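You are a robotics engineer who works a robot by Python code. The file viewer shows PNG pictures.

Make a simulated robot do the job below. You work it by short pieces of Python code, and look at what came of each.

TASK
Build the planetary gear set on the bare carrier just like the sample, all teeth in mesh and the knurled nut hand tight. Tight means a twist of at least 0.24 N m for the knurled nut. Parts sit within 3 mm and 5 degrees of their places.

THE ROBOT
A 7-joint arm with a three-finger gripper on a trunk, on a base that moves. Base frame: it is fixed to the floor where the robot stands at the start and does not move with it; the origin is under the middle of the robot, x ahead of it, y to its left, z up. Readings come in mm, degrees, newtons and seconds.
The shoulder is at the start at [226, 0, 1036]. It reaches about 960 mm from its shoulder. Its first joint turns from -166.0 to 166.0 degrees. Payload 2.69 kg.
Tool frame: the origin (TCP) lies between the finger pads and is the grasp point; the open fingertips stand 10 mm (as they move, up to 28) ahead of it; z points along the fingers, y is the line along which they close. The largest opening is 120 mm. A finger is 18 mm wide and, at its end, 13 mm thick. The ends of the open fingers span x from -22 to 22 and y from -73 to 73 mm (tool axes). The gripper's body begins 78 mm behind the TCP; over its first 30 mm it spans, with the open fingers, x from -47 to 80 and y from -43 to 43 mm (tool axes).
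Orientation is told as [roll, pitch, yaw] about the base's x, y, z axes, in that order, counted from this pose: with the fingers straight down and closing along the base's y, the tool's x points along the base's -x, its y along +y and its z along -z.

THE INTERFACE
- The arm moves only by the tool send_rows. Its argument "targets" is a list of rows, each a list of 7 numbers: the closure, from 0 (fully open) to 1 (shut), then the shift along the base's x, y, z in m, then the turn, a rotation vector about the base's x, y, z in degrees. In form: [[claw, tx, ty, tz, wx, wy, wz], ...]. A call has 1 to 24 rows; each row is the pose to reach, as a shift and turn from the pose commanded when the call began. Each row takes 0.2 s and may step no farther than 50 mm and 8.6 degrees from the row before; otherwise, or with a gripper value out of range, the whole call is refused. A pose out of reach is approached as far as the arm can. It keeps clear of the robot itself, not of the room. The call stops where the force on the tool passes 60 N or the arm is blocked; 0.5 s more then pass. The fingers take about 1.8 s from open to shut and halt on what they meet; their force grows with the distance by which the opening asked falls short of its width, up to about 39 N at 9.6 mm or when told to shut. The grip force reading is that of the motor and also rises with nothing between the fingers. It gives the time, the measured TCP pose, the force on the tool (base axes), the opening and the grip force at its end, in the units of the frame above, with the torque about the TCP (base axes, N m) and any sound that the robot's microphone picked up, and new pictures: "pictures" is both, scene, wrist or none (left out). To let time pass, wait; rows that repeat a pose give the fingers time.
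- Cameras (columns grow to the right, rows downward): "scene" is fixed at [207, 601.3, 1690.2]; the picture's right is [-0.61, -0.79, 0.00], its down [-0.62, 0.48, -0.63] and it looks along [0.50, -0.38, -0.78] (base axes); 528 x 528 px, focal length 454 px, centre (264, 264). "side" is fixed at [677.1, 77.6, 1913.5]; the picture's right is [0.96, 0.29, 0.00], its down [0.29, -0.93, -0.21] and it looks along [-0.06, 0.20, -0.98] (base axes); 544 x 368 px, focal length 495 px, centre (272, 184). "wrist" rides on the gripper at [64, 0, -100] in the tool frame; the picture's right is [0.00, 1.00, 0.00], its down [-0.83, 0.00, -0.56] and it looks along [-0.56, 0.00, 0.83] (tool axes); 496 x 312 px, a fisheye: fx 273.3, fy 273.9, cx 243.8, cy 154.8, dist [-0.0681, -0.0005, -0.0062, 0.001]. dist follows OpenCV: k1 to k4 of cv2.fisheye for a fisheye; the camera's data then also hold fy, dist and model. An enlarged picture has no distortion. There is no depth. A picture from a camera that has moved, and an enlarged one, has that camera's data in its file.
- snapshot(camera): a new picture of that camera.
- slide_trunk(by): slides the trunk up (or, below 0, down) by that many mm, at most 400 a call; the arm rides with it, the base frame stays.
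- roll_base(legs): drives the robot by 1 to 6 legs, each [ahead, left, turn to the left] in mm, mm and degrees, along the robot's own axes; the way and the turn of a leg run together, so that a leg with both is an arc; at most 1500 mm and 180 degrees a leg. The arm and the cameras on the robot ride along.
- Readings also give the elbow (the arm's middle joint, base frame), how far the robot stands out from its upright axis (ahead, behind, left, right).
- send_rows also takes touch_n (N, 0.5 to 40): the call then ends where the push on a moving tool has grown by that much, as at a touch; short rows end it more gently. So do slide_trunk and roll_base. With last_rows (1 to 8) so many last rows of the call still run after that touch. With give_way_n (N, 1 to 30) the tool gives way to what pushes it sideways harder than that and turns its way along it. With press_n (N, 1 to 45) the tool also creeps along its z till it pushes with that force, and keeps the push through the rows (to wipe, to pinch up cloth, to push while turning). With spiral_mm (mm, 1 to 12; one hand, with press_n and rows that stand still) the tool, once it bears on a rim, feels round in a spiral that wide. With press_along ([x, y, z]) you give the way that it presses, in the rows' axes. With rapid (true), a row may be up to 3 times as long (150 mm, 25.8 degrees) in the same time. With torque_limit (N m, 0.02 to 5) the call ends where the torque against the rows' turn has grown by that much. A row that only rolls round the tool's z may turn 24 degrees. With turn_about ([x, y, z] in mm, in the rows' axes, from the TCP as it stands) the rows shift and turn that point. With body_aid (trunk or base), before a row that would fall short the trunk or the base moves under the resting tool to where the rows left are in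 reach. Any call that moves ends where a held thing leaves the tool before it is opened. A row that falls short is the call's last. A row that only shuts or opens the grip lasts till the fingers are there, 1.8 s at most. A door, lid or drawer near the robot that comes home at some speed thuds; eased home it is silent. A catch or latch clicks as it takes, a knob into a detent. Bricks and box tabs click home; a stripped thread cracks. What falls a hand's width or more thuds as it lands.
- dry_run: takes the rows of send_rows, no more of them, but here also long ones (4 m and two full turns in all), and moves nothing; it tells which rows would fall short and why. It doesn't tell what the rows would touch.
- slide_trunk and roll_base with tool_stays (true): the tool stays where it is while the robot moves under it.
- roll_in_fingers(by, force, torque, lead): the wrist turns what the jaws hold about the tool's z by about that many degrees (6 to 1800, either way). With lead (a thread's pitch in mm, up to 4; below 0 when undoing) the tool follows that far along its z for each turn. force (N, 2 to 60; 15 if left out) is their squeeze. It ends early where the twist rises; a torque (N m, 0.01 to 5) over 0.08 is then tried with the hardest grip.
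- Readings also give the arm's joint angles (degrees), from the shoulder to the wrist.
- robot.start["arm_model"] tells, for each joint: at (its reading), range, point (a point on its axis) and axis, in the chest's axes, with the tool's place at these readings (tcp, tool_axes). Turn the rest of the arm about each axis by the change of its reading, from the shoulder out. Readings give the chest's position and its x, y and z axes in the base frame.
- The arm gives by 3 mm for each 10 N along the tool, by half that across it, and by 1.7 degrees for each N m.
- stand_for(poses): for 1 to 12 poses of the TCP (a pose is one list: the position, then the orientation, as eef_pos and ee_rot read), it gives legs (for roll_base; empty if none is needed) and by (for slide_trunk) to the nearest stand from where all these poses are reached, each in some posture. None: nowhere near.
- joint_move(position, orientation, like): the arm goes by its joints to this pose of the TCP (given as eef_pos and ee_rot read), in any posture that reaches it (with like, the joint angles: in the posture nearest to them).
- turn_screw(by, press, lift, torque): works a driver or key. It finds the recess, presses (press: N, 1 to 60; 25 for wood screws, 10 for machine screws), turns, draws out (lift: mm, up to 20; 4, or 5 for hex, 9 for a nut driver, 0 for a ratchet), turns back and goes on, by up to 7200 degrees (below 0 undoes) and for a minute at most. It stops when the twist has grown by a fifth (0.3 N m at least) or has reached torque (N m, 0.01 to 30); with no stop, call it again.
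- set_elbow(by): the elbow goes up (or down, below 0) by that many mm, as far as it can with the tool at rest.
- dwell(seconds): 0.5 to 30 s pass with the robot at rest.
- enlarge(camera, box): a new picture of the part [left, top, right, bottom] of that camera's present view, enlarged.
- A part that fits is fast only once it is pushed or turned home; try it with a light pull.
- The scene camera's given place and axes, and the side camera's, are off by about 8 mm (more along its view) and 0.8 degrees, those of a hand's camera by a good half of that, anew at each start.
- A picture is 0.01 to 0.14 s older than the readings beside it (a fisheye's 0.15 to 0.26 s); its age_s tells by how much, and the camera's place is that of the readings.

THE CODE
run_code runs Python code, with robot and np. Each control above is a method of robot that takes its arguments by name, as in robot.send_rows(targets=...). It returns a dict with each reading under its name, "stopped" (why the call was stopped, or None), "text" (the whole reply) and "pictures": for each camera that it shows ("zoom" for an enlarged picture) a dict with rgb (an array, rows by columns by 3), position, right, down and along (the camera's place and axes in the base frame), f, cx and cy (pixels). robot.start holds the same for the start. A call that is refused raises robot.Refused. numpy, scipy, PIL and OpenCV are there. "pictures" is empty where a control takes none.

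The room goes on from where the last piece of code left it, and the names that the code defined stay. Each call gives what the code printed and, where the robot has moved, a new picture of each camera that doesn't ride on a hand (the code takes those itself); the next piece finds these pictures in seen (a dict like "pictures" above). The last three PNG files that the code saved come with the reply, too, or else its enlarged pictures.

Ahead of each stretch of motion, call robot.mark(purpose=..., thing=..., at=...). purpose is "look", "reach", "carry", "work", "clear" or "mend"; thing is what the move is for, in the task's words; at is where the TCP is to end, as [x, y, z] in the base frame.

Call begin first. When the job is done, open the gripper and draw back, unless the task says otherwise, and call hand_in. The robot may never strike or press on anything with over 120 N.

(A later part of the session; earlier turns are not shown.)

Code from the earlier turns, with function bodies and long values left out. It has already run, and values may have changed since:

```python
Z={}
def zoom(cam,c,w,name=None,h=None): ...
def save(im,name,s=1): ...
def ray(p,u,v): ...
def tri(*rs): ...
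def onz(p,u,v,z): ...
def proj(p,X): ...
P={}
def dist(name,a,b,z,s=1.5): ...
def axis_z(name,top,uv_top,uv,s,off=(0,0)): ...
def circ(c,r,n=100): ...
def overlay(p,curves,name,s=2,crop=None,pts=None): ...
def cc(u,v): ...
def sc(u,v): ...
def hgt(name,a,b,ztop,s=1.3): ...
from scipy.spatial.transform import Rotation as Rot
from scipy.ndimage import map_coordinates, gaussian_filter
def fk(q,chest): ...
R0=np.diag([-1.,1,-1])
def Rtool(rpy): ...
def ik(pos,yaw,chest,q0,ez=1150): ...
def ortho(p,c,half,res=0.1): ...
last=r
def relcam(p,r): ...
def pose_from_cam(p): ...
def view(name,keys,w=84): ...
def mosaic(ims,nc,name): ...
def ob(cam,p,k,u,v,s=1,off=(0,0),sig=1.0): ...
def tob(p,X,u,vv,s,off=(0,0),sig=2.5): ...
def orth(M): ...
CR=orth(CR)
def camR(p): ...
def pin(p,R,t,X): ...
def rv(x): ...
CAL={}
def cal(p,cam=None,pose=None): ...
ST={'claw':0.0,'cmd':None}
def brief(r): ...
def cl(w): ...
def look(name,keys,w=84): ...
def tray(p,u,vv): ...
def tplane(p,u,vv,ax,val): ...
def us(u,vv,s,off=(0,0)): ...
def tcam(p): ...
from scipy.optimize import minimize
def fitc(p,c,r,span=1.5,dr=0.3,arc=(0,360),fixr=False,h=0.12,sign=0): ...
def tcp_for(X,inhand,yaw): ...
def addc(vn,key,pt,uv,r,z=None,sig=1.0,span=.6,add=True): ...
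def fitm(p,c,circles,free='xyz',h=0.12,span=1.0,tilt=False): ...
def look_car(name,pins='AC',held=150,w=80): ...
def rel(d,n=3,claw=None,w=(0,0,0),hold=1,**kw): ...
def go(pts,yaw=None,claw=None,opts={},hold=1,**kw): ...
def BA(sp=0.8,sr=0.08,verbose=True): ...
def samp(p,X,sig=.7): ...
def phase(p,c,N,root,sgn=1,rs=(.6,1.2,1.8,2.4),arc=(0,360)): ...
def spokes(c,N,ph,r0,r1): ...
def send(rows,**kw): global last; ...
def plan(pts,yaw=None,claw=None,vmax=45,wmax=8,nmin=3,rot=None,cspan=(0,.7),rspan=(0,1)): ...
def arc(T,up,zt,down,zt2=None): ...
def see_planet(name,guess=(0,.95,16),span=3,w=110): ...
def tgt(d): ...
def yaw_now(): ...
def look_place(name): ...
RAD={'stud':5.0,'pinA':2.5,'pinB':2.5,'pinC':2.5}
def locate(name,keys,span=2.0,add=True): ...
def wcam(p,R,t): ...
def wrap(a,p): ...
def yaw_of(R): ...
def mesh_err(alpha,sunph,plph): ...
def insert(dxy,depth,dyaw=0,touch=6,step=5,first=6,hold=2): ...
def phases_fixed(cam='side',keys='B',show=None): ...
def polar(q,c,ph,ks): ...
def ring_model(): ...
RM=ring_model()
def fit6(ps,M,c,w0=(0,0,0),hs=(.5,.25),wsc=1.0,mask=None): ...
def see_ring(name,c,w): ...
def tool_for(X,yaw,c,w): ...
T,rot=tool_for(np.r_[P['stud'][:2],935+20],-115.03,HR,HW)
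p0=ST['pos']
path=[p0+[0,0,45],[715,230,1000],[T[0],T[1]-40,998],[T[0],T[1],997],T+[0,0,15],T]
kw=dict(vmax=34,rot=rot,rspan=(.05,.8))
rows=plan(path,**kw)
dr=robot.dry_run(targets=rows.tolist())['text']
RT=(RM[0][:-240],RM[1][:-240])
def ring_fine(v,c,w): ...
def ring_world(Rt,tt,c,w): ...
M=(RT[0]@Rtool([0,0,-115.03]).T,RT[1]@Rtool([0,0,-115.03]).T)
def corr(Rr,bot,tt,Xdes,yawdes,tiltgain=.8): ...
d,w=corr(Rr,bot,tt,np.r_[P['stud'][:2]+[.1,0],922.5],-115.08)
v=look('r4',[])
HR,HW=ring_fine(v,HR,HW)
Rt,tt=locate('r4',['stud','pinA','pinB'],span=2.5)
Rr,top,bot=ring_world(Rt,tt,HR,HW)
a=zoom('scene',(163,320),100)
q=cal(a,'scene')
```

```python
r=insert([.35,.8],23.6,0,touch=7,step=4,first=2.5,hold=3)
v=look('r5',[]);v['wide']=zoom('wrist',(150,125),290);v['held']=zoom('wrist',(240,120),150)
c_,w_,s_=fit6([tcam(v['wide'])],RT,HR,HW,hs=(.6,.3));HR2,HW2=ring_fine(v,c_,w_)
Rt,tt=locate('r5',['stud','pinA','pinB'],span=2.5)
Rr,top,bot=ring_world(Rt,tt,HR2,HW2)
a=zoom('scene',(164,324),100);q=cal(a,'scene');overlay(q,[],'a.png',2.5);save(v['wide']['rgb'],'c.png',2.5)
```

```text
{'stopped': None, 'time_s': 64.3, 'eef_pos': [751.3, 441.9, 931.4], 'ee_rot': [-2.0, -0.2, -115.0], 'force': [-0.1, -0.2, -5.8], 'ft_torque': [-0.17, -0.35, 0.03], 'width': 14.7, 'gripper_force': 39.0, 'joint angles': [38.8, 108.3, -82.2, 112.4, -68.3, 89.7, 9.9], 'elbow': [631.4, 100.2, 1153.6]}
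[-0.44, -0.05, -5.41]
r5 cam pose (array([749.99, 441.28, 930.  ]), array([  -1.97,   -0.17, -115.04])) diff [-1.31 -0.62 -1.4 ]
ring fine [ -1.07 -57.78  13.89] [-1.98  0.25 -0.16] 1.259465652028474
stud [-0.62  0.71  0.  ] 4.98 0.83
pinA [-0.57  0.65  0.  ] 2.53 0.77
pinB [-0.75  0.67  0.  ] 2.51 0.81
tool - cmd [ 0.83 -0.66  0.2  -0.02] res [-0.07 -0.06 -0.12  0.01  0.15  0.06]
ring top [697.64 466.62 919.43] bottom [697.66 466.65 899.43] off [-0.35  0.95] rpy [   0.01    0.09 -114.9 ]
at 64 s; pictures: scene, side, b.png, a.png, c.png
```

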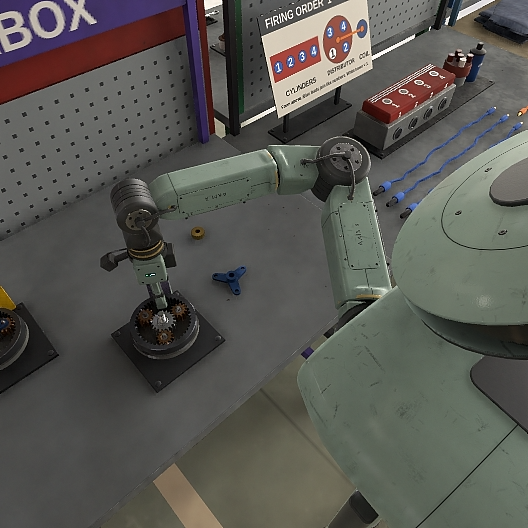

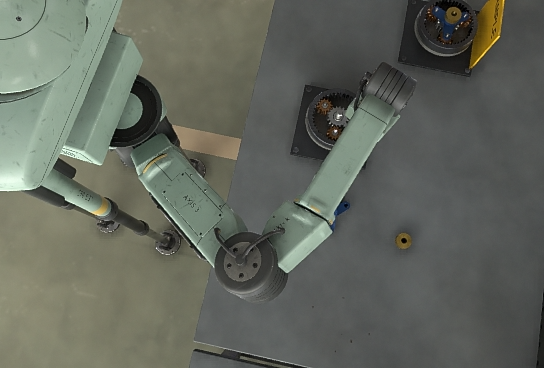

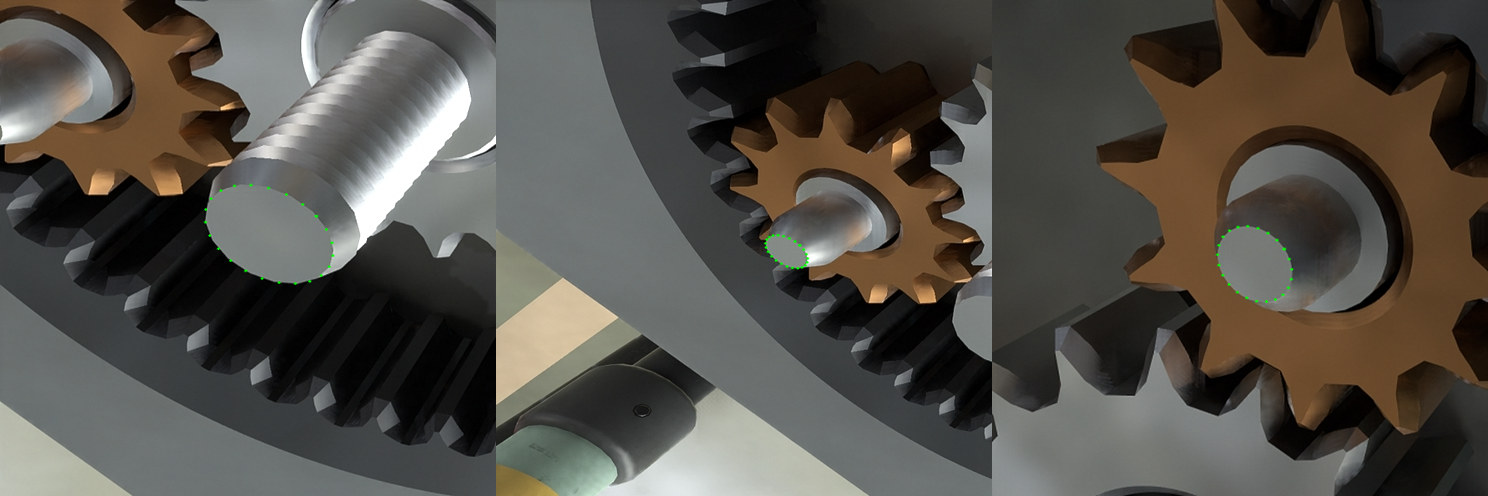

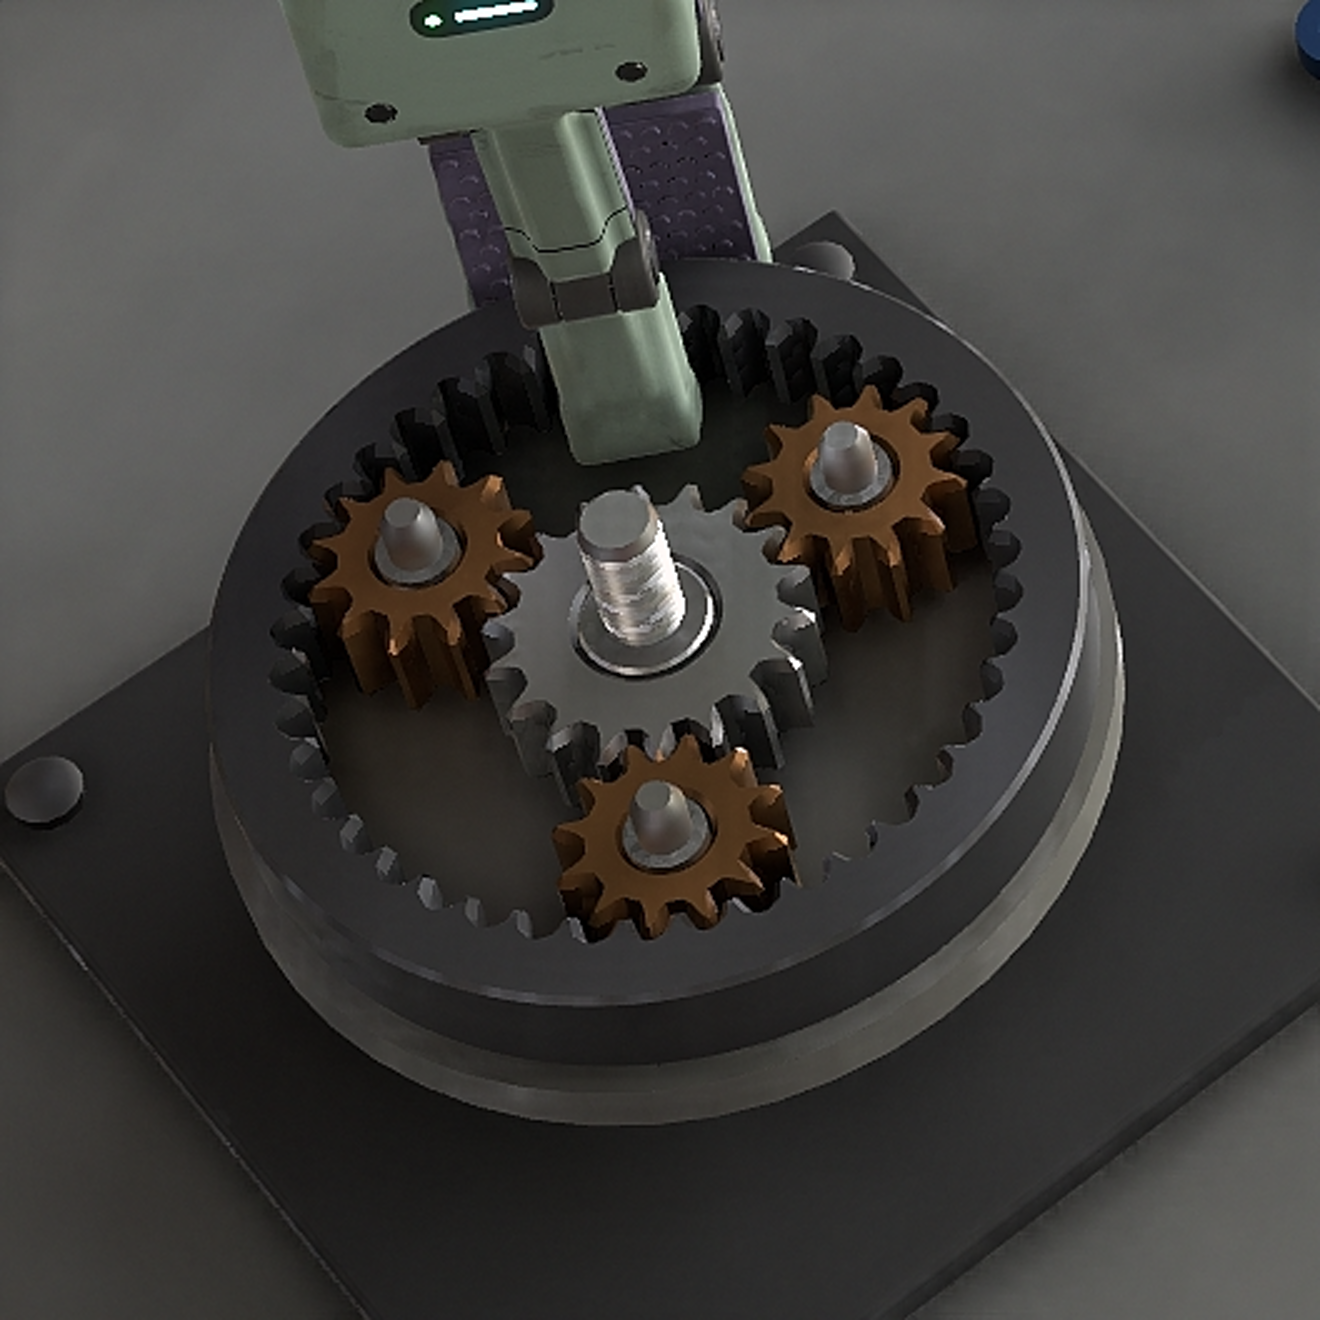

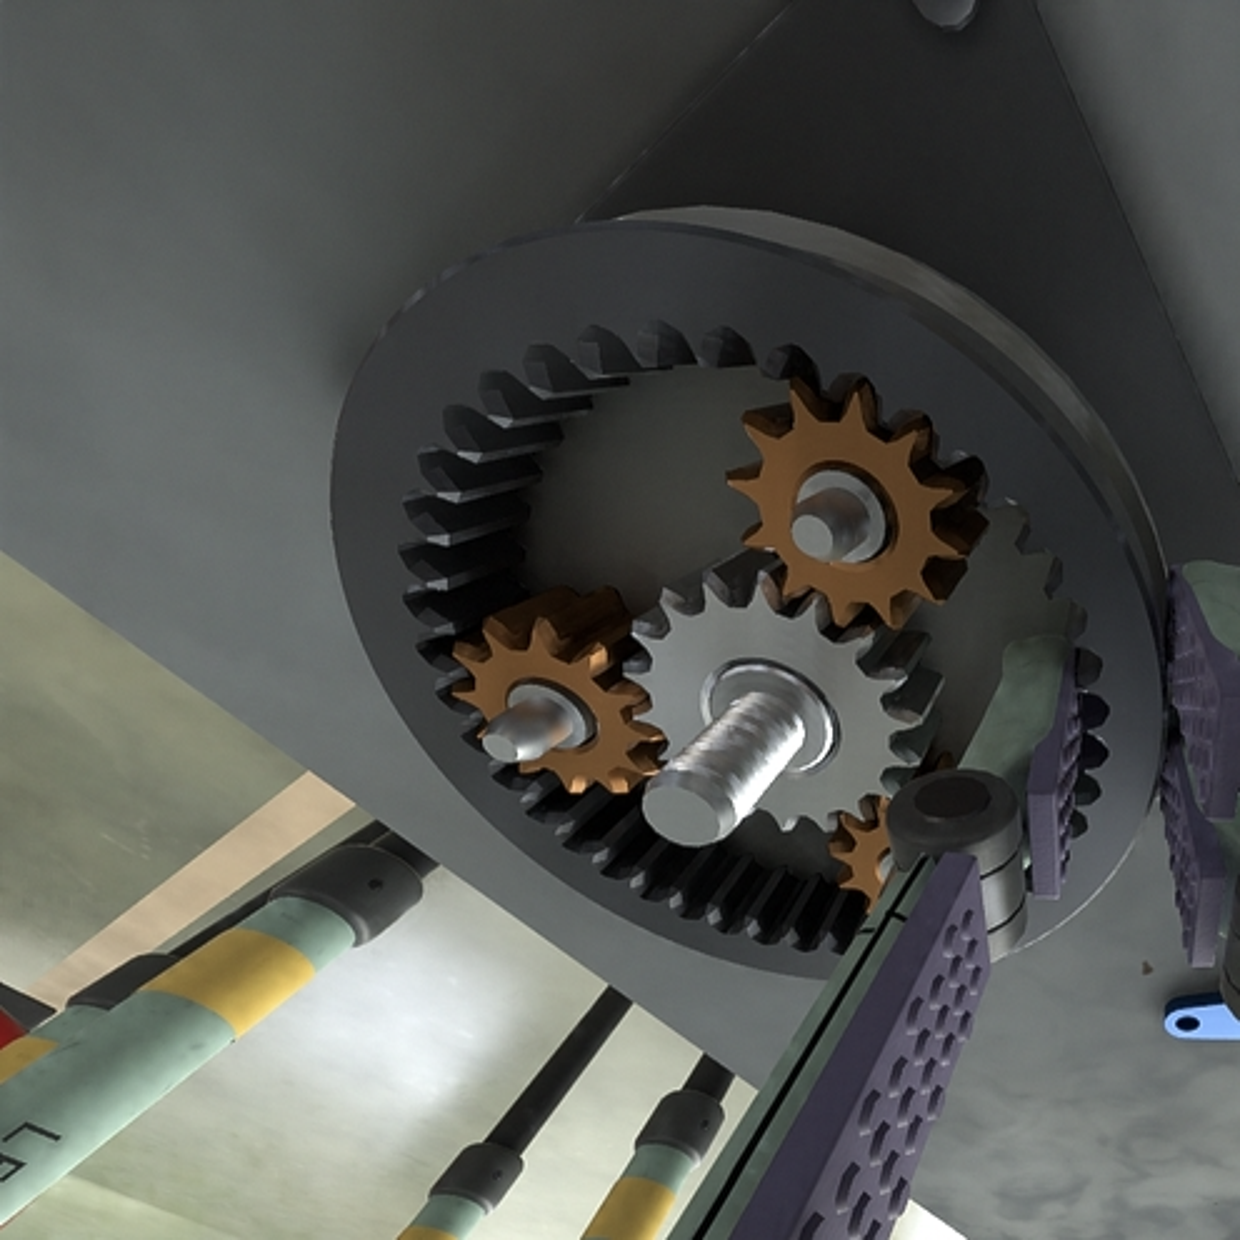

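```python
SPI=[]
for nm,cam,pts,s,off in [('s_spi','side',[(275,731),(545,752),(398,975)],1.5,(0,552)),('c_spi','scene',[(389,1121),(225,1005),(434,947)],1.3,(0,686))]:
    q=cal(Z[nm],cam);hs=[fitc(q,onz(q,*us(*p,s,off),855.3),4.4,span=.5,h=.2) for p in pts];cen=np.mean([h[0] for h in hs],0)
    print(cam,cen,[(round(h[1],2),round(np.linalg.norm(h[0]-cen),2),round(np.degrees(np.arctan2(*(h[0]-cen)[1::-1])),2)) for h in hs])
    print(fitc(q,P['spi'],12.5,span=.8,dr=.5,h=.2),fitc(q,P['spi'],6.4,span=.8,h=.2))
    SPI.append([ray(q,*proj(q,h[0])[0]) for h in hs])
for a_,b_ in zip(*SPI): print(tri(a_,b_))
print(P['spi'],P['nut'],CAL['zt'])
q=cal(Z['s_sam'],'side')
hs=[onz(q,*us(*p,1.5,(816,552)),930) for p in [(1123,630),(1388,680),(1224,861)]];cen=np.mean(hs,0);print(cen,[np.degrees(np.arctan2(*(h-cen)[1::-1])) for h in hs])
print('sample nut top',tri(ray(q,*us(1279,674,1.5,(816,552))),(cen,np.array([0,0,1.]))))
```

```text
side [742.77 274.28 855.3 ] [(np.float64(4.1), np.float64(37.35), np.float64(163.02)), (np.float64(4.48), np.float64(37.76), np.float64(43.03)), (np.float64(4.14), np.float64(37.56), np.float64(-77.51))]
(array([742.91, 274.77, 866.61]), np.float64(12.999986834650345), np.float64(0.5402694961330987)) (array([742.9 , 274.82, 866.61]), np.float64(6.619530198150265), np.float64(0.8397065580899258))
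scene [742.92 274.67 855.3 ] [(np.float64(4.48), np.float64(37.41), np.float64(162.74)), (np.float64(4.46), np.float64(37.46), np.float64(42.73)), (np.float64(4.48), np.float64(37.43), np.float64(-77.33))]
(array([743.3 , 274.39, 866.61]), np.float64(12.998704913365376), np.float64(0.6302962148079391)) (array([743.39, 274.4 , 866.61]), np.float64(6.656034055778957), np.float64(0.8600972197764151))
(array([707.23, 285.46, 854.9 ]), [0.25, 0.25])
(array([770.39, 300.07, 855.31]), [0.04, 0.04])
(array([751.11, 237.85, 855.  ]), [0.27, 0.27])
[743.32 274.4  866.61] [907.47 261.71 863.09] 849.1969315902267
[872.67 753.02 930.  ] [np.float64(155.03503069942897), np.float64(35.138532739664555), np.float64(-84.952201902629)]
sample nut top (array([872.89, 752.96, 952.06]), [0.22, 0.22])
at 64 s; pictures: none, as the robot has not moved
```

```python
robot.mark(purpose='clear',thing='ring gear',at=(ST['pos']+[0,0,45]).round(1).tolist())
r=send([[cl(24),0,0,0,0,0,0]]);brief(r)
yw=-107.25
T=tcp_for([743.1,274.5,867.8],[0,.3,18.2],yw);print(T,yw)
p0=ST['pos'];path=[p0+[0,0,35],[p0[0],p0[1],985],[T[0],T[1],965],T+[0,0,30],T]
kw=dict(vmax=42,cspan=(.25,.6),rspan=(.15,.8))
rows=plan(path,yw,cl(40),**kw);print(rows[:,1:4]*1000+ST['pos']);dr=robot.dry_run(targets=rows.tolist())['text'];print(dr)
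assert dr.startswith('every row')
robot.mark(purpose='reach',thing='blue spider (carrier top)',at=T.round(1).tolist())
r=go(path,yw,cl(40),hold=2,**kw)
def circ_model(lst,step=.7):
    X=[];N=[]
    for c,rr in lst:
        t=np.linspace(0,2*np.pi,int(2*np.pi*rr/step),endpoint=False);n=np.stack([np.cos(t),np.sin(t),0*t],1);X.append(np.array(c)+n*rr);N.append(n)
    return np.vstack(X),np.vstack(N)
HOLES=[np.array([37.5*np.cos(a),37.5*np.sin(a),12]) for a in np.radians([-90,30,150])]
SM=circ_model([((0,0,0),13),((0,0,0),6.63)]+[(h,4.5) for h in HOLES],.5)
def see_spi(name,c,w):
    v=look(name,[]);v['wide']=zoom('wrist',(250,100),290);v['held']=zoom('wrist',(254,120),110)
    qf=tcam(v['full']);ps=[v['held']]
    for i in (0,1):
        uv=proj(qf,c+HOLES[i])[0];v['h%d'%i]=zoom('wrist',(float(uv[0]),float(max(uv[1],30))),90);ps.append(v['h%d'%i])
    c,s_=fitm(tcam(v['held']),c,[(13,0),(6.63,0)],span=2);print('hub',c,s_)
    c,w,s_=fit6([tcam(p) for p in ps],SM,c,w,hs=(.4,.15),wsc=1.5);print('spider in hand',c,w,s_)
    mosaic([overlay(tcam(v[k]),[(SM[0]@rv(w).T+c)[::3]],None,1.5) for k in ('wide','held','h0','h1')],2,'a.png');return v,c,w
v,HS,HSW=see_spi('s1',np.array([0,.3,18.2]),np.zeros(3))
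```

```text
{'stopped': None, 'time_s': 64.9, 'eef_pos': [751.5, 442.0, 931.5], 'ee_rot': [-1.8, 0.0, -115.0], 'force': [0.3, -0.3, 0.2], 'ft_torque': [-0.01, 0.0, 0.04], 'width': 23.5, 'gripper_force': 0.0, 'joint angles': [38.8, 108.3, -82.3, 112.4, -68.4, 89.7, 9.9], 'elbow': [632.0, 101.2, 1154.0]}
[742.81 274.59 886.  ] -107.25
[[750.02 443.63 941.43]
 [750.02 443.63 969.83]
 [748.65 411.37 979.8 ]
 [746.88 369.81 976.23]
 [745.11 328.5  970.39]
 [743.42 288.76 958.13]
 [742.81 274.59 924.71]
 [742.81 274.59 896.31]
 [742.81 274.59 886.  ]]
every row is in reach
{'stopped': None, 'time_s': 67.2, 'eef_pos': [744.3, 275.8, 885.0], 'ee_rot': [0.0, -0.1, -107.5], 'force': [-0.1, -0.9, 0.9], 'ft_torque': [0.01, -0.03, -0.02], 'width': 39.5, 'gripper_force': 0.0, 'joint angles': [64.0, 99.8, -81.8, 122.5, -77.4, 91.7, -13.0], 'elbow': [533.1, -17.9, 1105.0]}
s1 cam pose (array([743.13, 275.19, 885.38]), array([  -0.05,   -0.08, -107.57])) diff [-1.17 -0.61  0.38]
hub [-1.94 -0.97 18.86] 0.7344234800830827
spider in hand [-1.98 -0.96 18.92] [ 0.01  0.15 -0.15] 0.6688463906807895
at 67 s; pictures: scene, side, a.png
```

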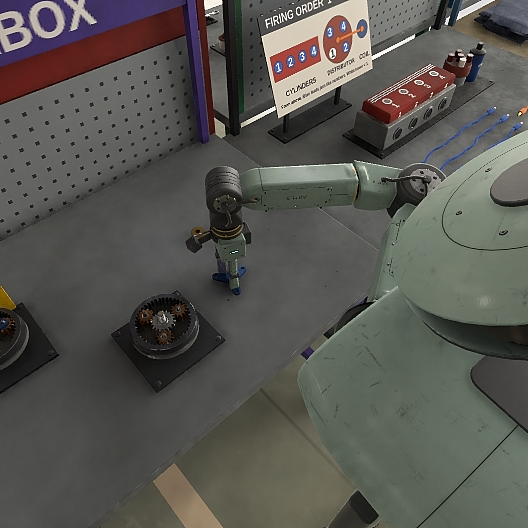

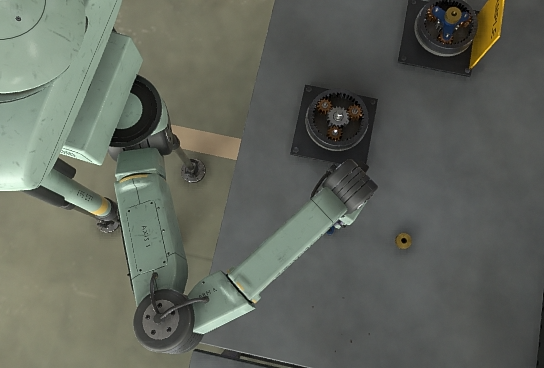

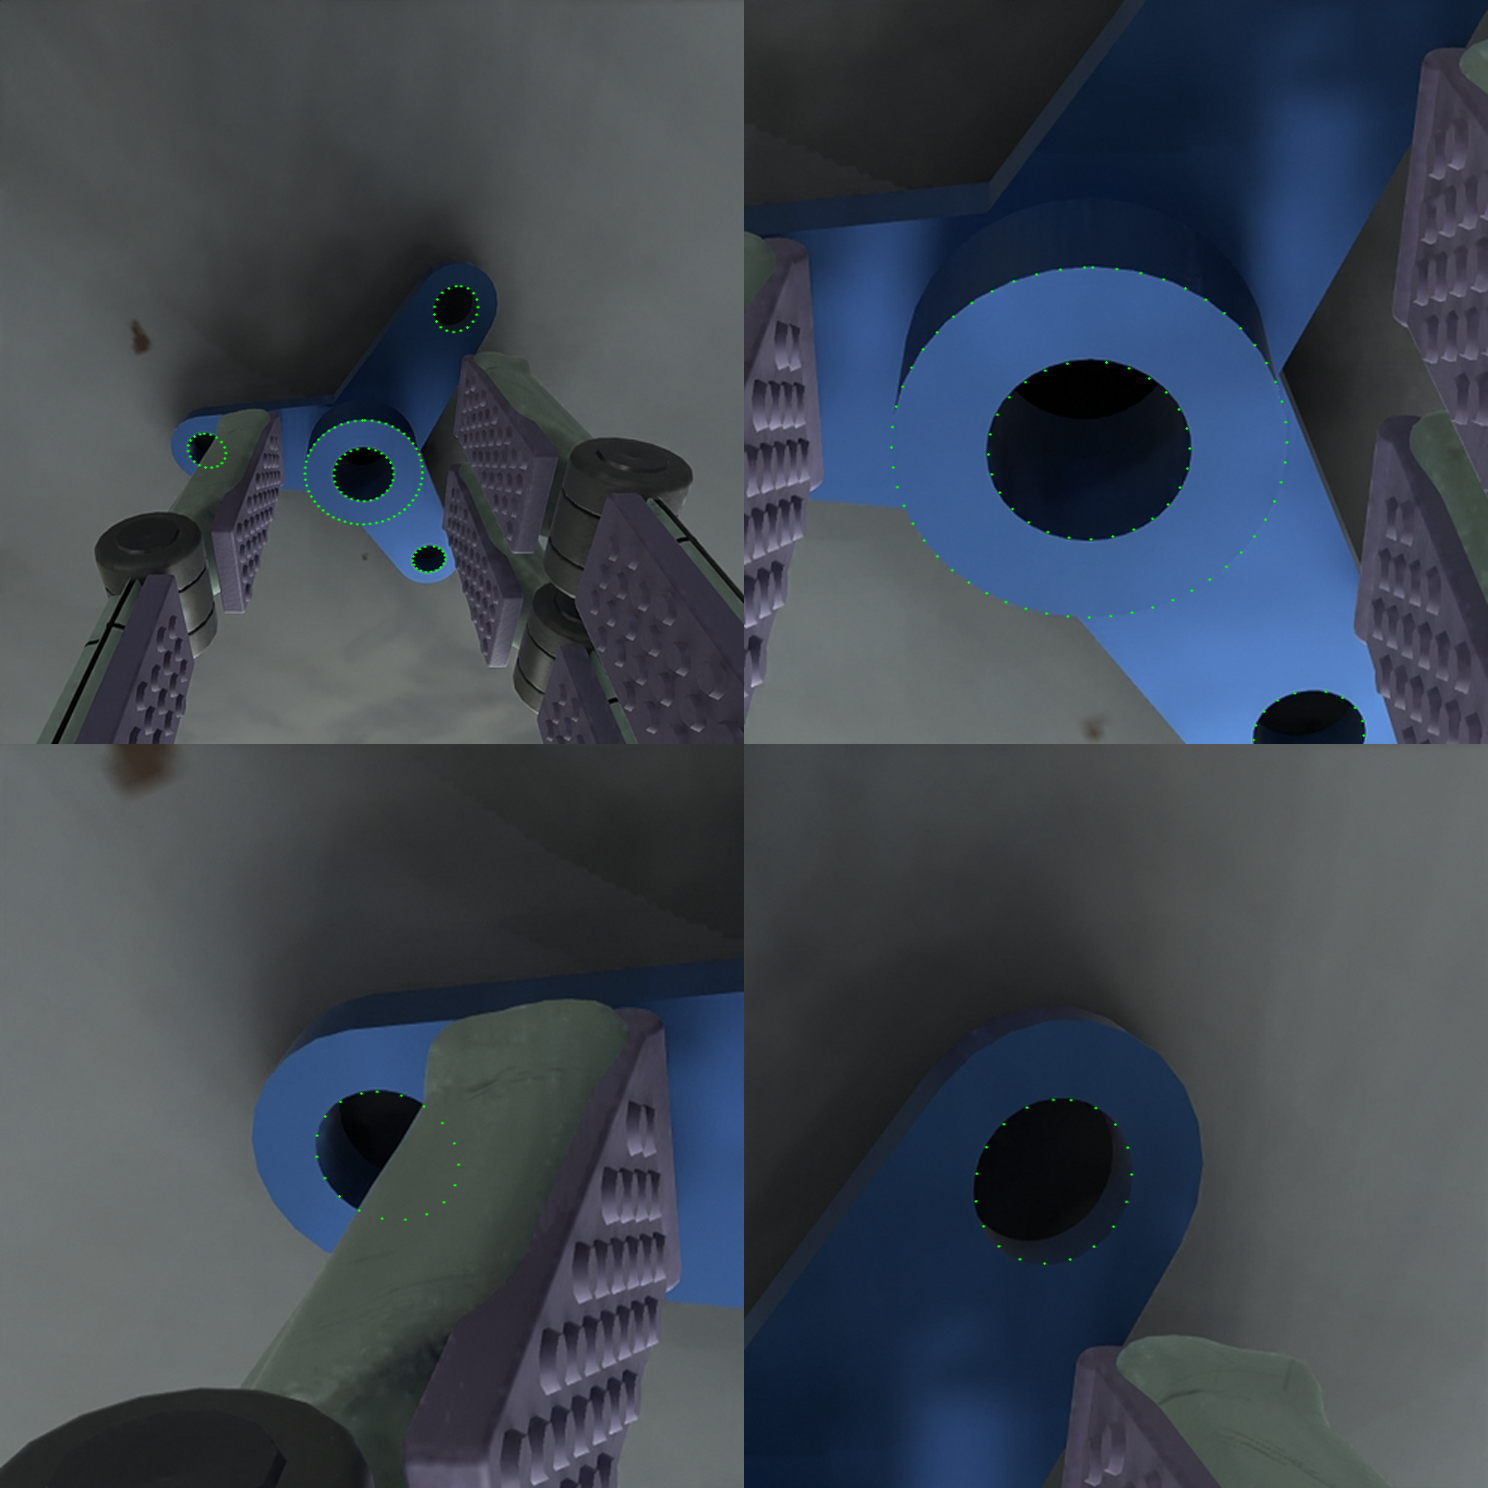

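```python
d=Rtool(last['ee_rot'])@(HS-[0,.3,17.6])/1000;print(d)
r=send([[cl(36),*(d*.6),0,0,0],[cl(33),*d,0,0,0],[cl(12),*d,0,0,0],[cl(12),*d,0,0,0]]);brief(r)
v,HS,HSW=see_spi('s2',np.array([0,.3,17.6]),HSW)
```

```text
[-0. -0. -0.]
{'stopped': None, 'time_s': 68.7, 'eef_pos': [742.1, 274.5, 883.7], 'ee_rot': [0.0, 0.0, -107.5], 'force': [0.0, -0.1, 0.2], 'ft_torque': [-0.02, 0.02, 0.01], 'width': 25.4, 'gripper_force': 38.4, 'joint angles': [64.5, 99.7, -81.8, 122.9, -77.4, 91.6, -13.2], 'elbow': [531.2, -16.1, 1101.1]}
s2 cam pose (array([739.66, 273.01, 886.  ]), array([  -0.1 ,   -0.01, -107.51])) diff [-2.44 -1.49  2.3 ]
hub [ 0.68  0.32 17.58] 0.8137666293839259
spider in hand [ 0.52  0.33 17.9 ] [ 0.13  0.11 -0.45] 0.7658509777779259
at 69 s; pictures: scene, side, a.png
```

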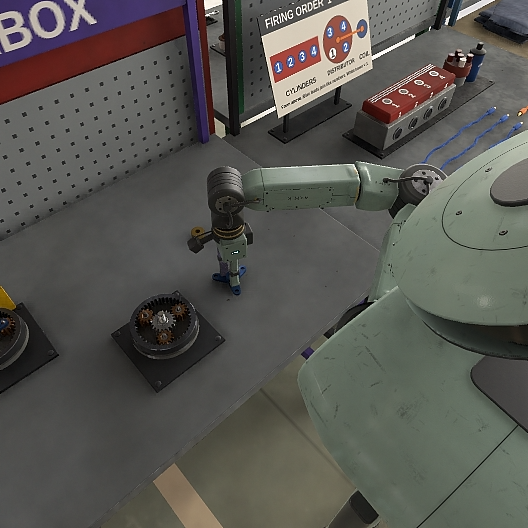

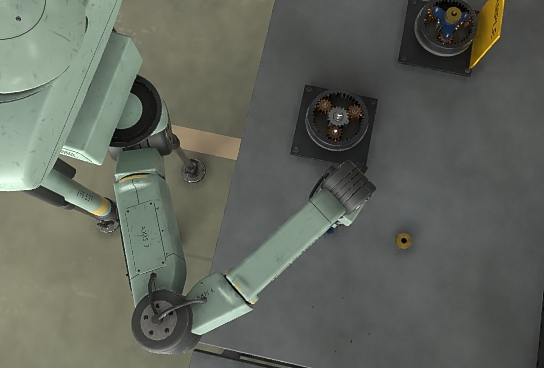

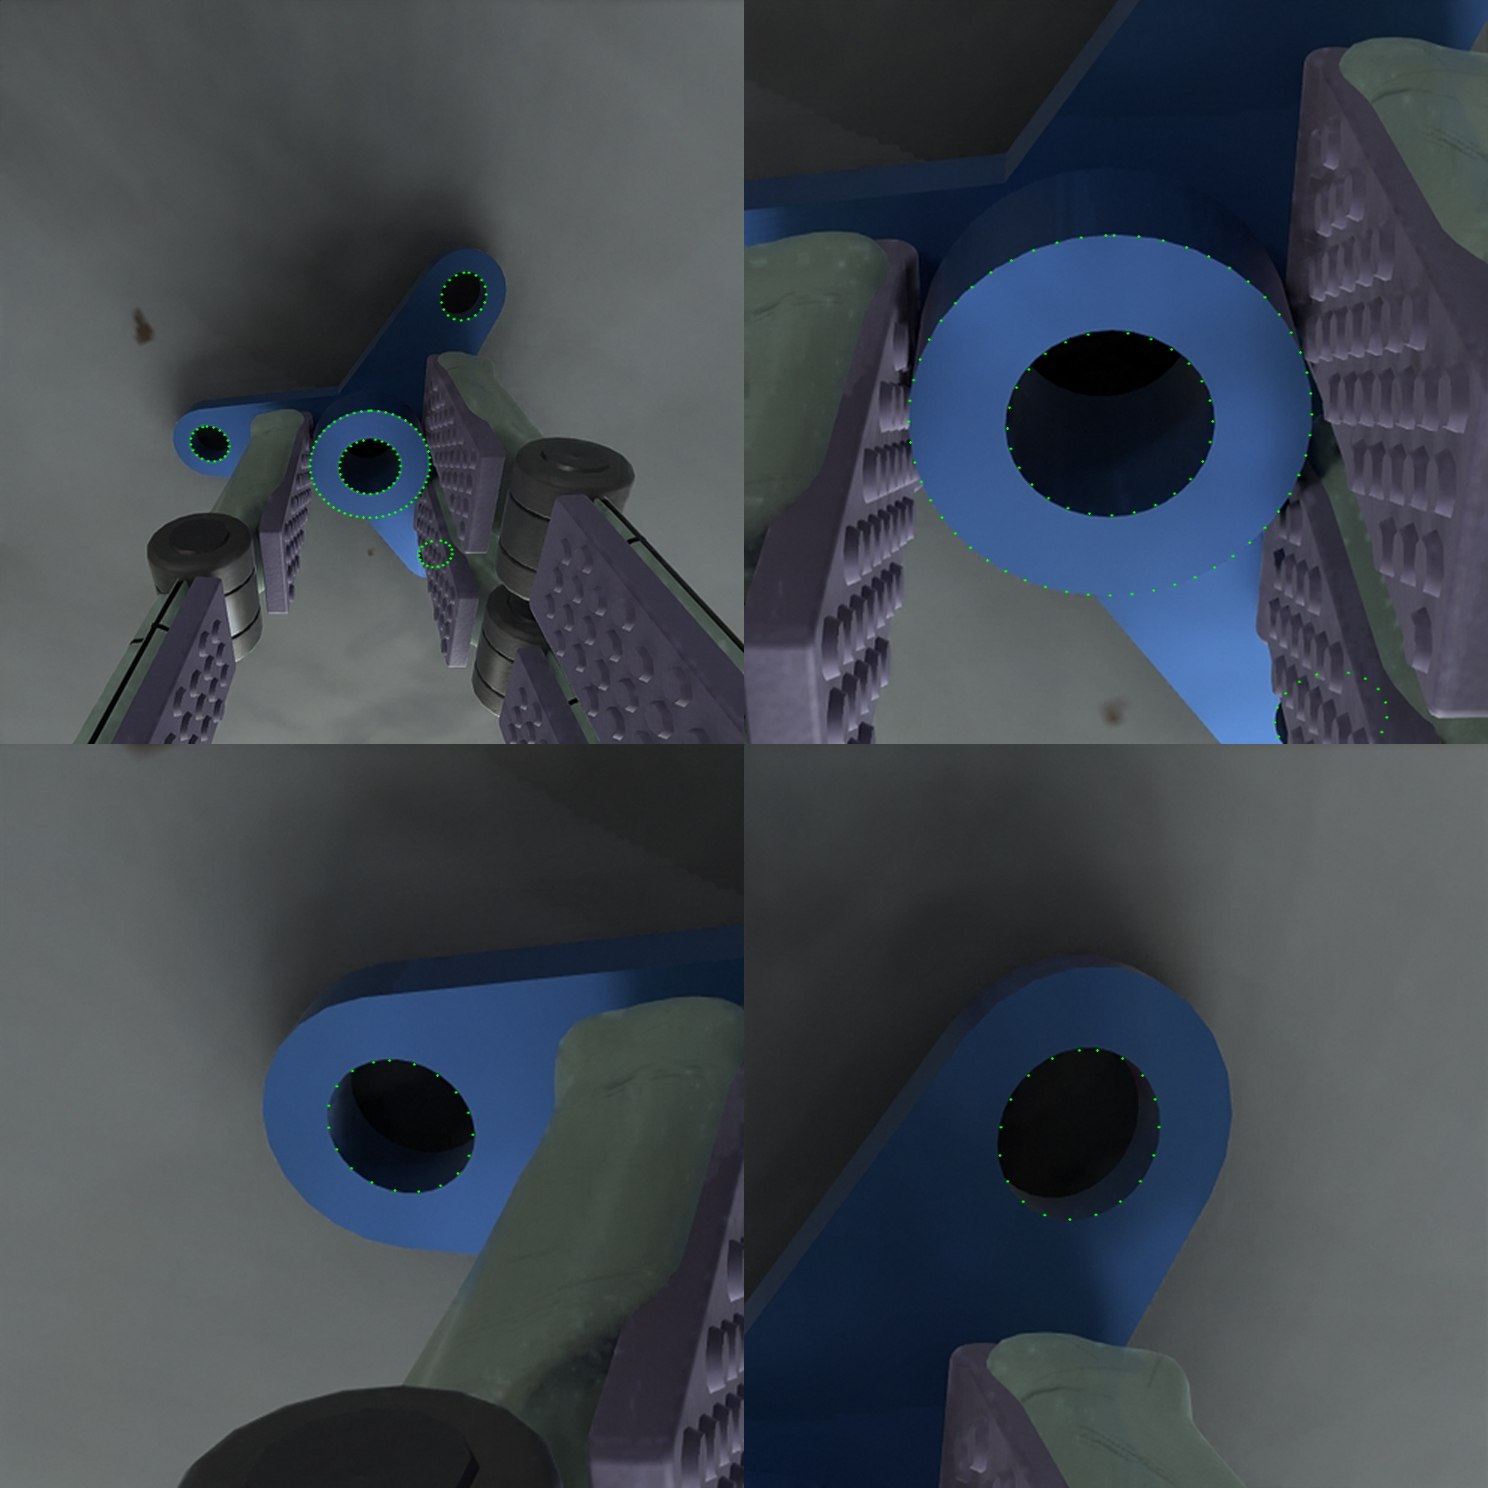

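```python
def fitplane(p,M,c,yaw0=0,hs=(.4,.2),freez=False):
    X,N=M;x=np.r_[c,yaw0].astype(float);idx=[0,1,2,3] if freez else [0,1,3]
    for h in hs:
        im=gaussian_filter(np.log(p['rgb'].astype(float)+12),(max(.6,h*3),max(.6,h*3),0));AB=np.vstack([X-N*h,X+N*h]);n=len(X)
        def score(y):
            xx=x.copy();xx[idx]=y;uv=proj(p,AB@rv([0,0,xx[3]]).T+xx[:3]);a=np.stack([map_coordinates(im[...,k],[uv[:,1],uv[:,0]],order=1,mode='nearest') for k in range(3)],1)
            g=np.linalg.norm(a[n:]-a[:n],axis=1);return -np.mean(g/(g+.15))
        s=minimize(score,x[idx],method='Nelder-Mead',options={'initial_simplex':x[idx]+np.vstack([np.zeros(len(idx)),np.eye(len(idx))*h]),'xatol':.005,'fatol':1e-5});x[idx]=s.x
    return x[:3],x[3],-s.fun
res=[]
for cam,cc_,w_ in [('side',(337,119),100),('scene',(164,324),90)]:
    q=cal(zoom(cam,cc_,w_),cam);c,y_,s_=fitplane(q,M,[697.5,466.8,920.0])
    b=np.mean([fitc(q,P[k],RAD[k],span=.45,dr=.1,h=.2)[0]-P[k] for k in RAD],0);print(cam,c,y_,s_,'bias',b,c-b);res.append(np.r_[c-b,y_])
RING=np.mean(res,0);print(RING)
T,rot=tool_for(P['stud']+[0,0,4+18],-115.05,HS,HSW*[0,0,1]);print(T,rot)
robot.mark(purpose='carry',thing='blue spider (carrier top)',at=(T-[0,0,30]).round(1).tolist())
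p0=ST['pos'];path=[p0+[0,0,40],[p0[0],p0[1]+10,995],[T[0],T[1],1005],T]
r=go(path,rot=rot,vmax=34,hold=3,rspan=(.15,.85))
v,HS,HSW=see_spi('s3',HS,HSW)
a=zoom('scene',(163,318),90);overlay(cal(a,'scene'),[],'c.png',2);
```

```text
side [697.8  466.44 920.  ] -0.028275131953402248 0.6942748739747945 bias [ 0.12 -0.13  0.  ] [697.67 466.57 920.  ]
scene [697.46 467.   920.  ] -0.06304690320033318 0.6742871062909613 bias [0.17 0.05 0.  ] [697.29 466.95 920.  ]
[697.48 466.76 920.    -0.05]
[696.78 467.28 985.92] [   0.     0.  -115.5]
{'stopped': None, 'time_s': 71.8, 'eef_pos': [696.6, 467.7, 986.2], 'ee_rot': [0.0, 0.0, -115.4], 'force': [-0.1, -1.0, -1.0], 'ft_torque': [-0.03, 0.02, -0.02], 'width': 25.4, 'gripper_force': 38.5, 'joint angles': [37.3, 112.4, -73.5, 116.9, -62.6, 93.6, 19.2], 'elbow': [627.3, 111.7, 1184.4]}
s3 cam pose (array([695.86, 465.32, 985.87]), array([  -0.11,   -0.06, -115.54])) diff [-0.74 -2.38 -0.33]
hub [ 0.74  0.33 17.5 ] 0.7902634180614392
spider in hand [ 0.57  0.34 17.8 ] [ 0.04  0.13 -0.54] 0.7459883065202185
at 72 s; pictures: scene, side, a.png, c.png
```

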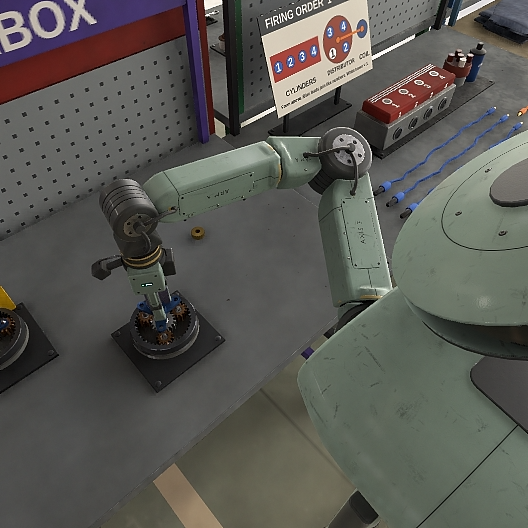

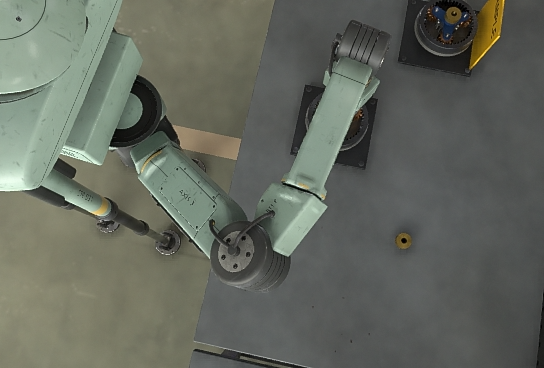

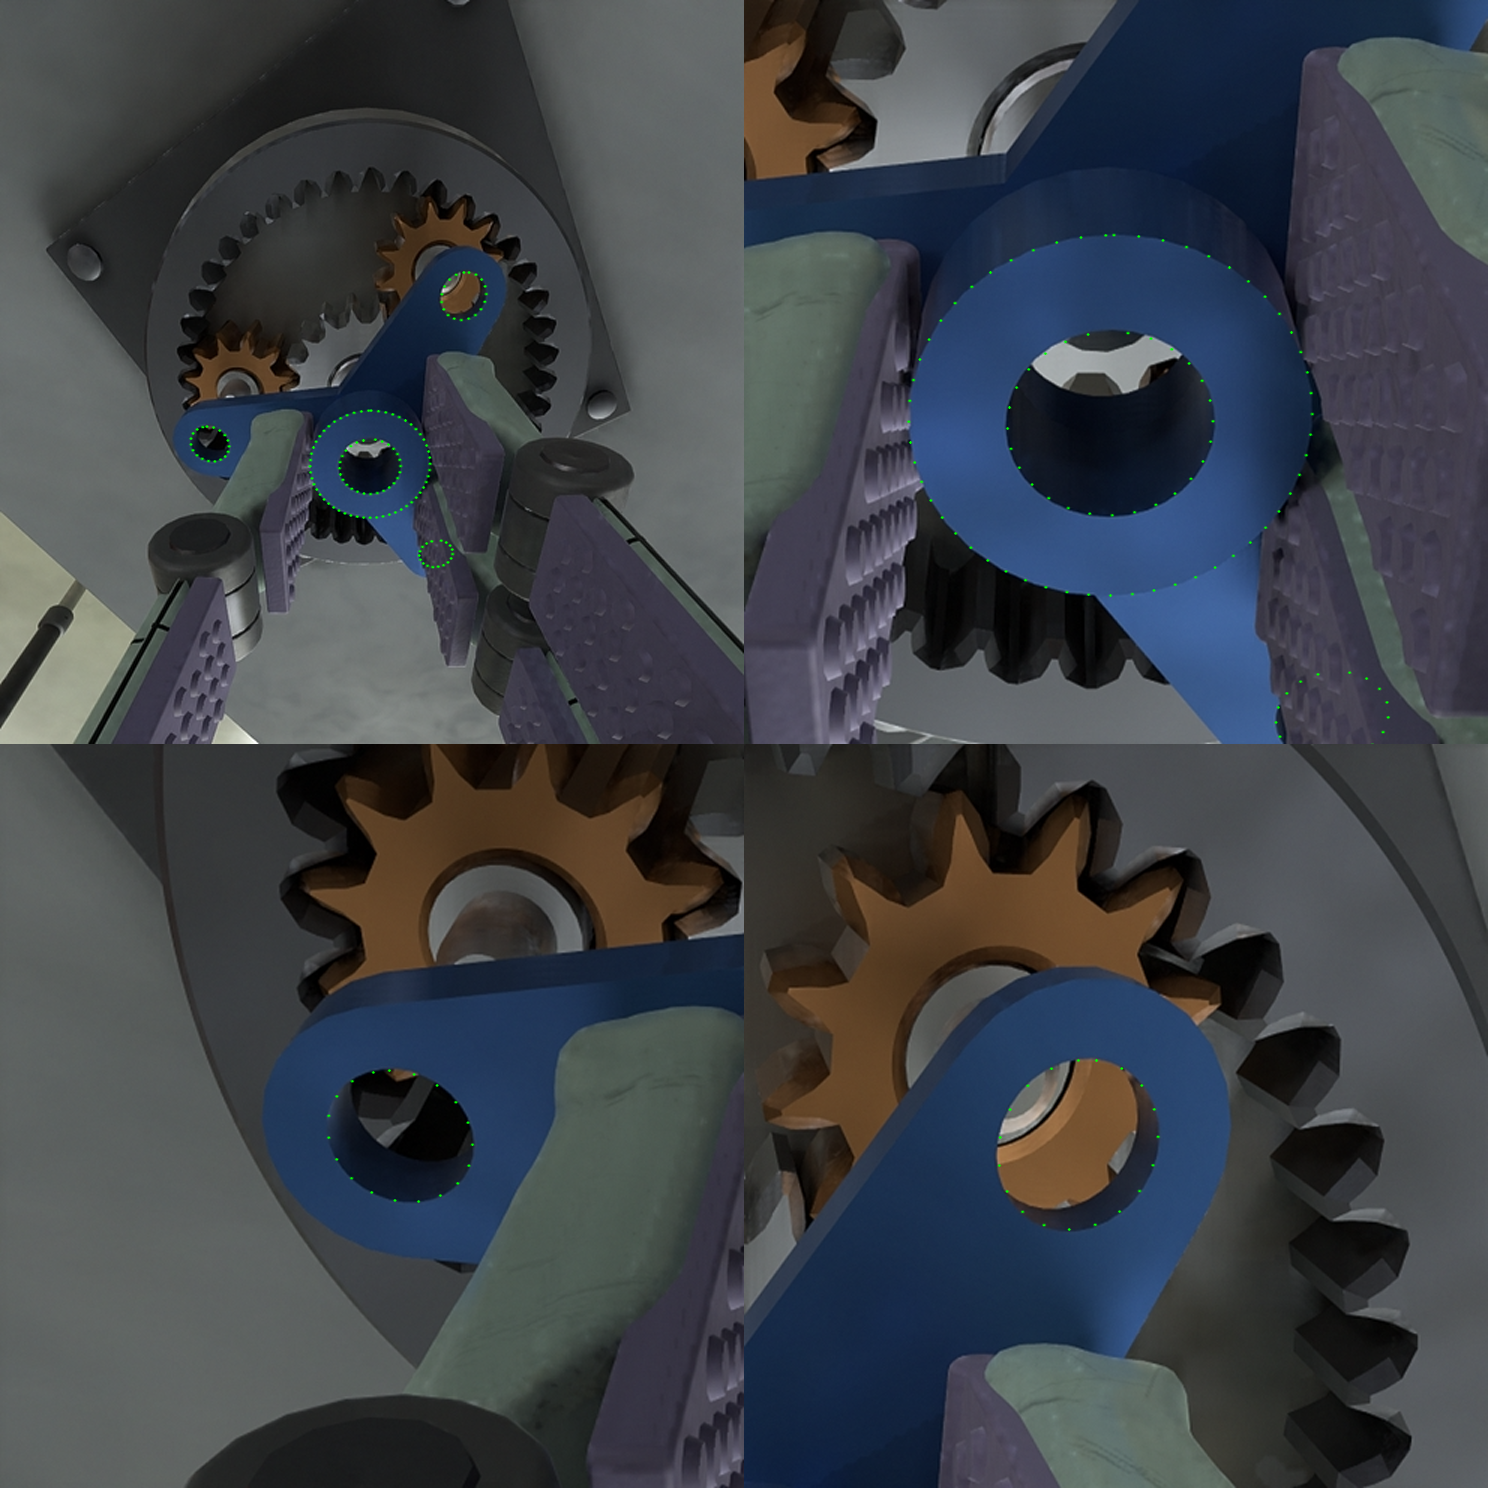

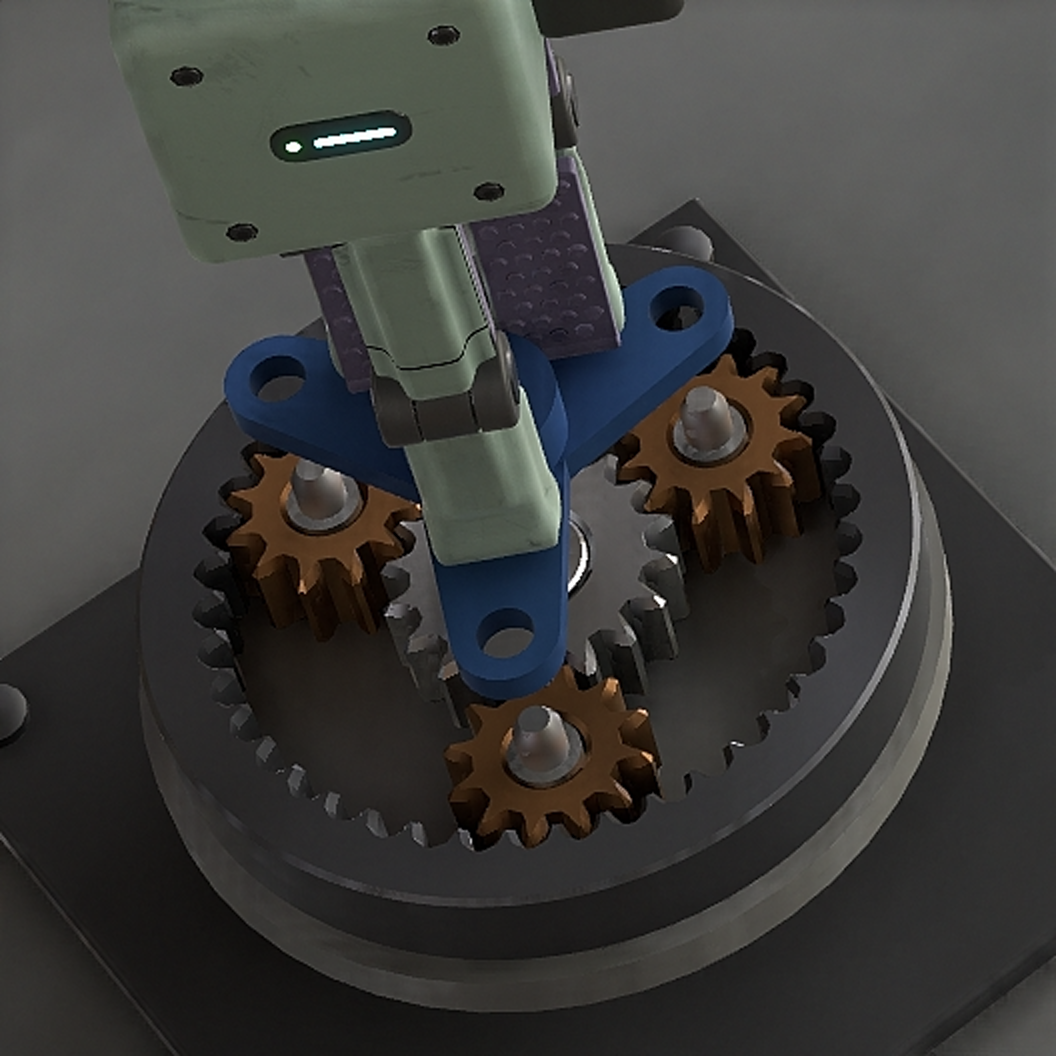

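```python
def locate_ring(v):
    q=cal(v['wide'],pose=ST['pos']);c,y_,s_=fitplane(q,M,RING[:3],RING[3],hs=(.8,.4,.25),freez=True);print('ring seen',c-RING[:3],y_-RING[3],s_)
    dR=rv([0,0,RING[3]-y_]);Rt=dR@camR(v['full'])@CR.T
    return Rt,RING[:3]+dR@(ST['pos']-c)
Rt,tt=locate_ring(v)
Rs=Rt@rv(HSW);top=tt+Rt@HS;bot=top+Rs@[0,0,18];print('bottom',bot,'off',P['stud']-bot,Rot.from_matrix(Rs@R0).as_euler('xyz',degrees=True))
print('pinA shoulder',fitc(wcam(v['h0'],Rt,tt),np.r_[P['pinA'][:2],920.5],6,span=.5,fixr=True,arc=(0,130)),P['pinA'])
q=cal(a,'scene');print('scene',fitplane(q,(SM[0]@Rs.T,SM[1]@Rs.T),top),top)
```

```text
ring seen [-0.3  -0.59 -1.5 ] -0.19306161240124645 0.5577453257481464
bottom [697.56 468.28 951.62] off [-0.25 -0.68 -5.6 ] [  -0.15    0.06 -114.81]
pinA shoulder (array([663.16, 483.74, 920.5 ]), 6, np.float64(0.9200192920516969)) [663.35 483.45 930.  ]
scene (array([696.9 , 467.98, 969.62]), np.float64(0.015351523463196081), np.float64(0.49926008180238957)) [697.59 468.24 969.62]
at 72 s; pictures: none, as the robot has not moved
```

```python
r=insert([-.1,-.45],32.2,-.15,touch=7,first=5,hold=3)
v,HS2,HSW2=see_spi('s4',HS,HSW)
Rt,tt=locate('s4',['stud','pinA','pinB'],span=2.5)
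Rs=Rt@rv(HSW2);top=tt+Rt@HS2;bot=top+Rs@[0,0,18];print('bottom',bot,'off',P['stud']-bot,Rot.from_matrix(Rs@R0).as_euler('xyz',degrees=True))
a=zoom('scene',(163,320),90);overlay(cal(a,'scene'),[],'c.png',2);
```

```text
{'stopped': None, 'time_s': 74.2, 'eef_pos': [697.8, 466.8, 955.6], 'ee_rot': [0.0, 0.0, -115.4], 'force': [0.5, -0.8, 4.4], 'ft_torque': [-0.03, 0.01, -0.02], 'width': 25.4, 'gripper_force': 38.6, 'joint angles': [37.3, 110.5, -76.8, 119.3, -65.7, 90.9, 20.1], 'elbow': [631.8, 114.2, 1167.4]}
[0.44, -0.52, 4.55]
s4 cam pose (array([696.06, 465.76, 954.59]), array([  -0.07,    0.01, -115.45])) diff [-1.74 -1.04 -1.01]
hub [ 0.68  0.33 17.65] 0.6284532966638184
spider in hand [ 0.53  0.35 17.91] [ 0.2   0.11 -0.3 ] 0.6665388483506739
stud [0.28 1.14 0.  ] 4.9 0.88
pinA [0.84 0.7  0.  ] 2.48 0.85
pinB [-0.4   0.59  0.  ] 2.48 0.84
tool - cmd [ 0.16 -0.07  2.07 -0.  ] res [-0.32  0.06  0.12  0.12  0.27 -0.14]
bottom [697.3  467.17 919.88] off [ 0.    0.43 26.15] [  -0.27    0.12 -115.15]
at 74 s; pictures: scene, side, a.png, b.png, c.png
```

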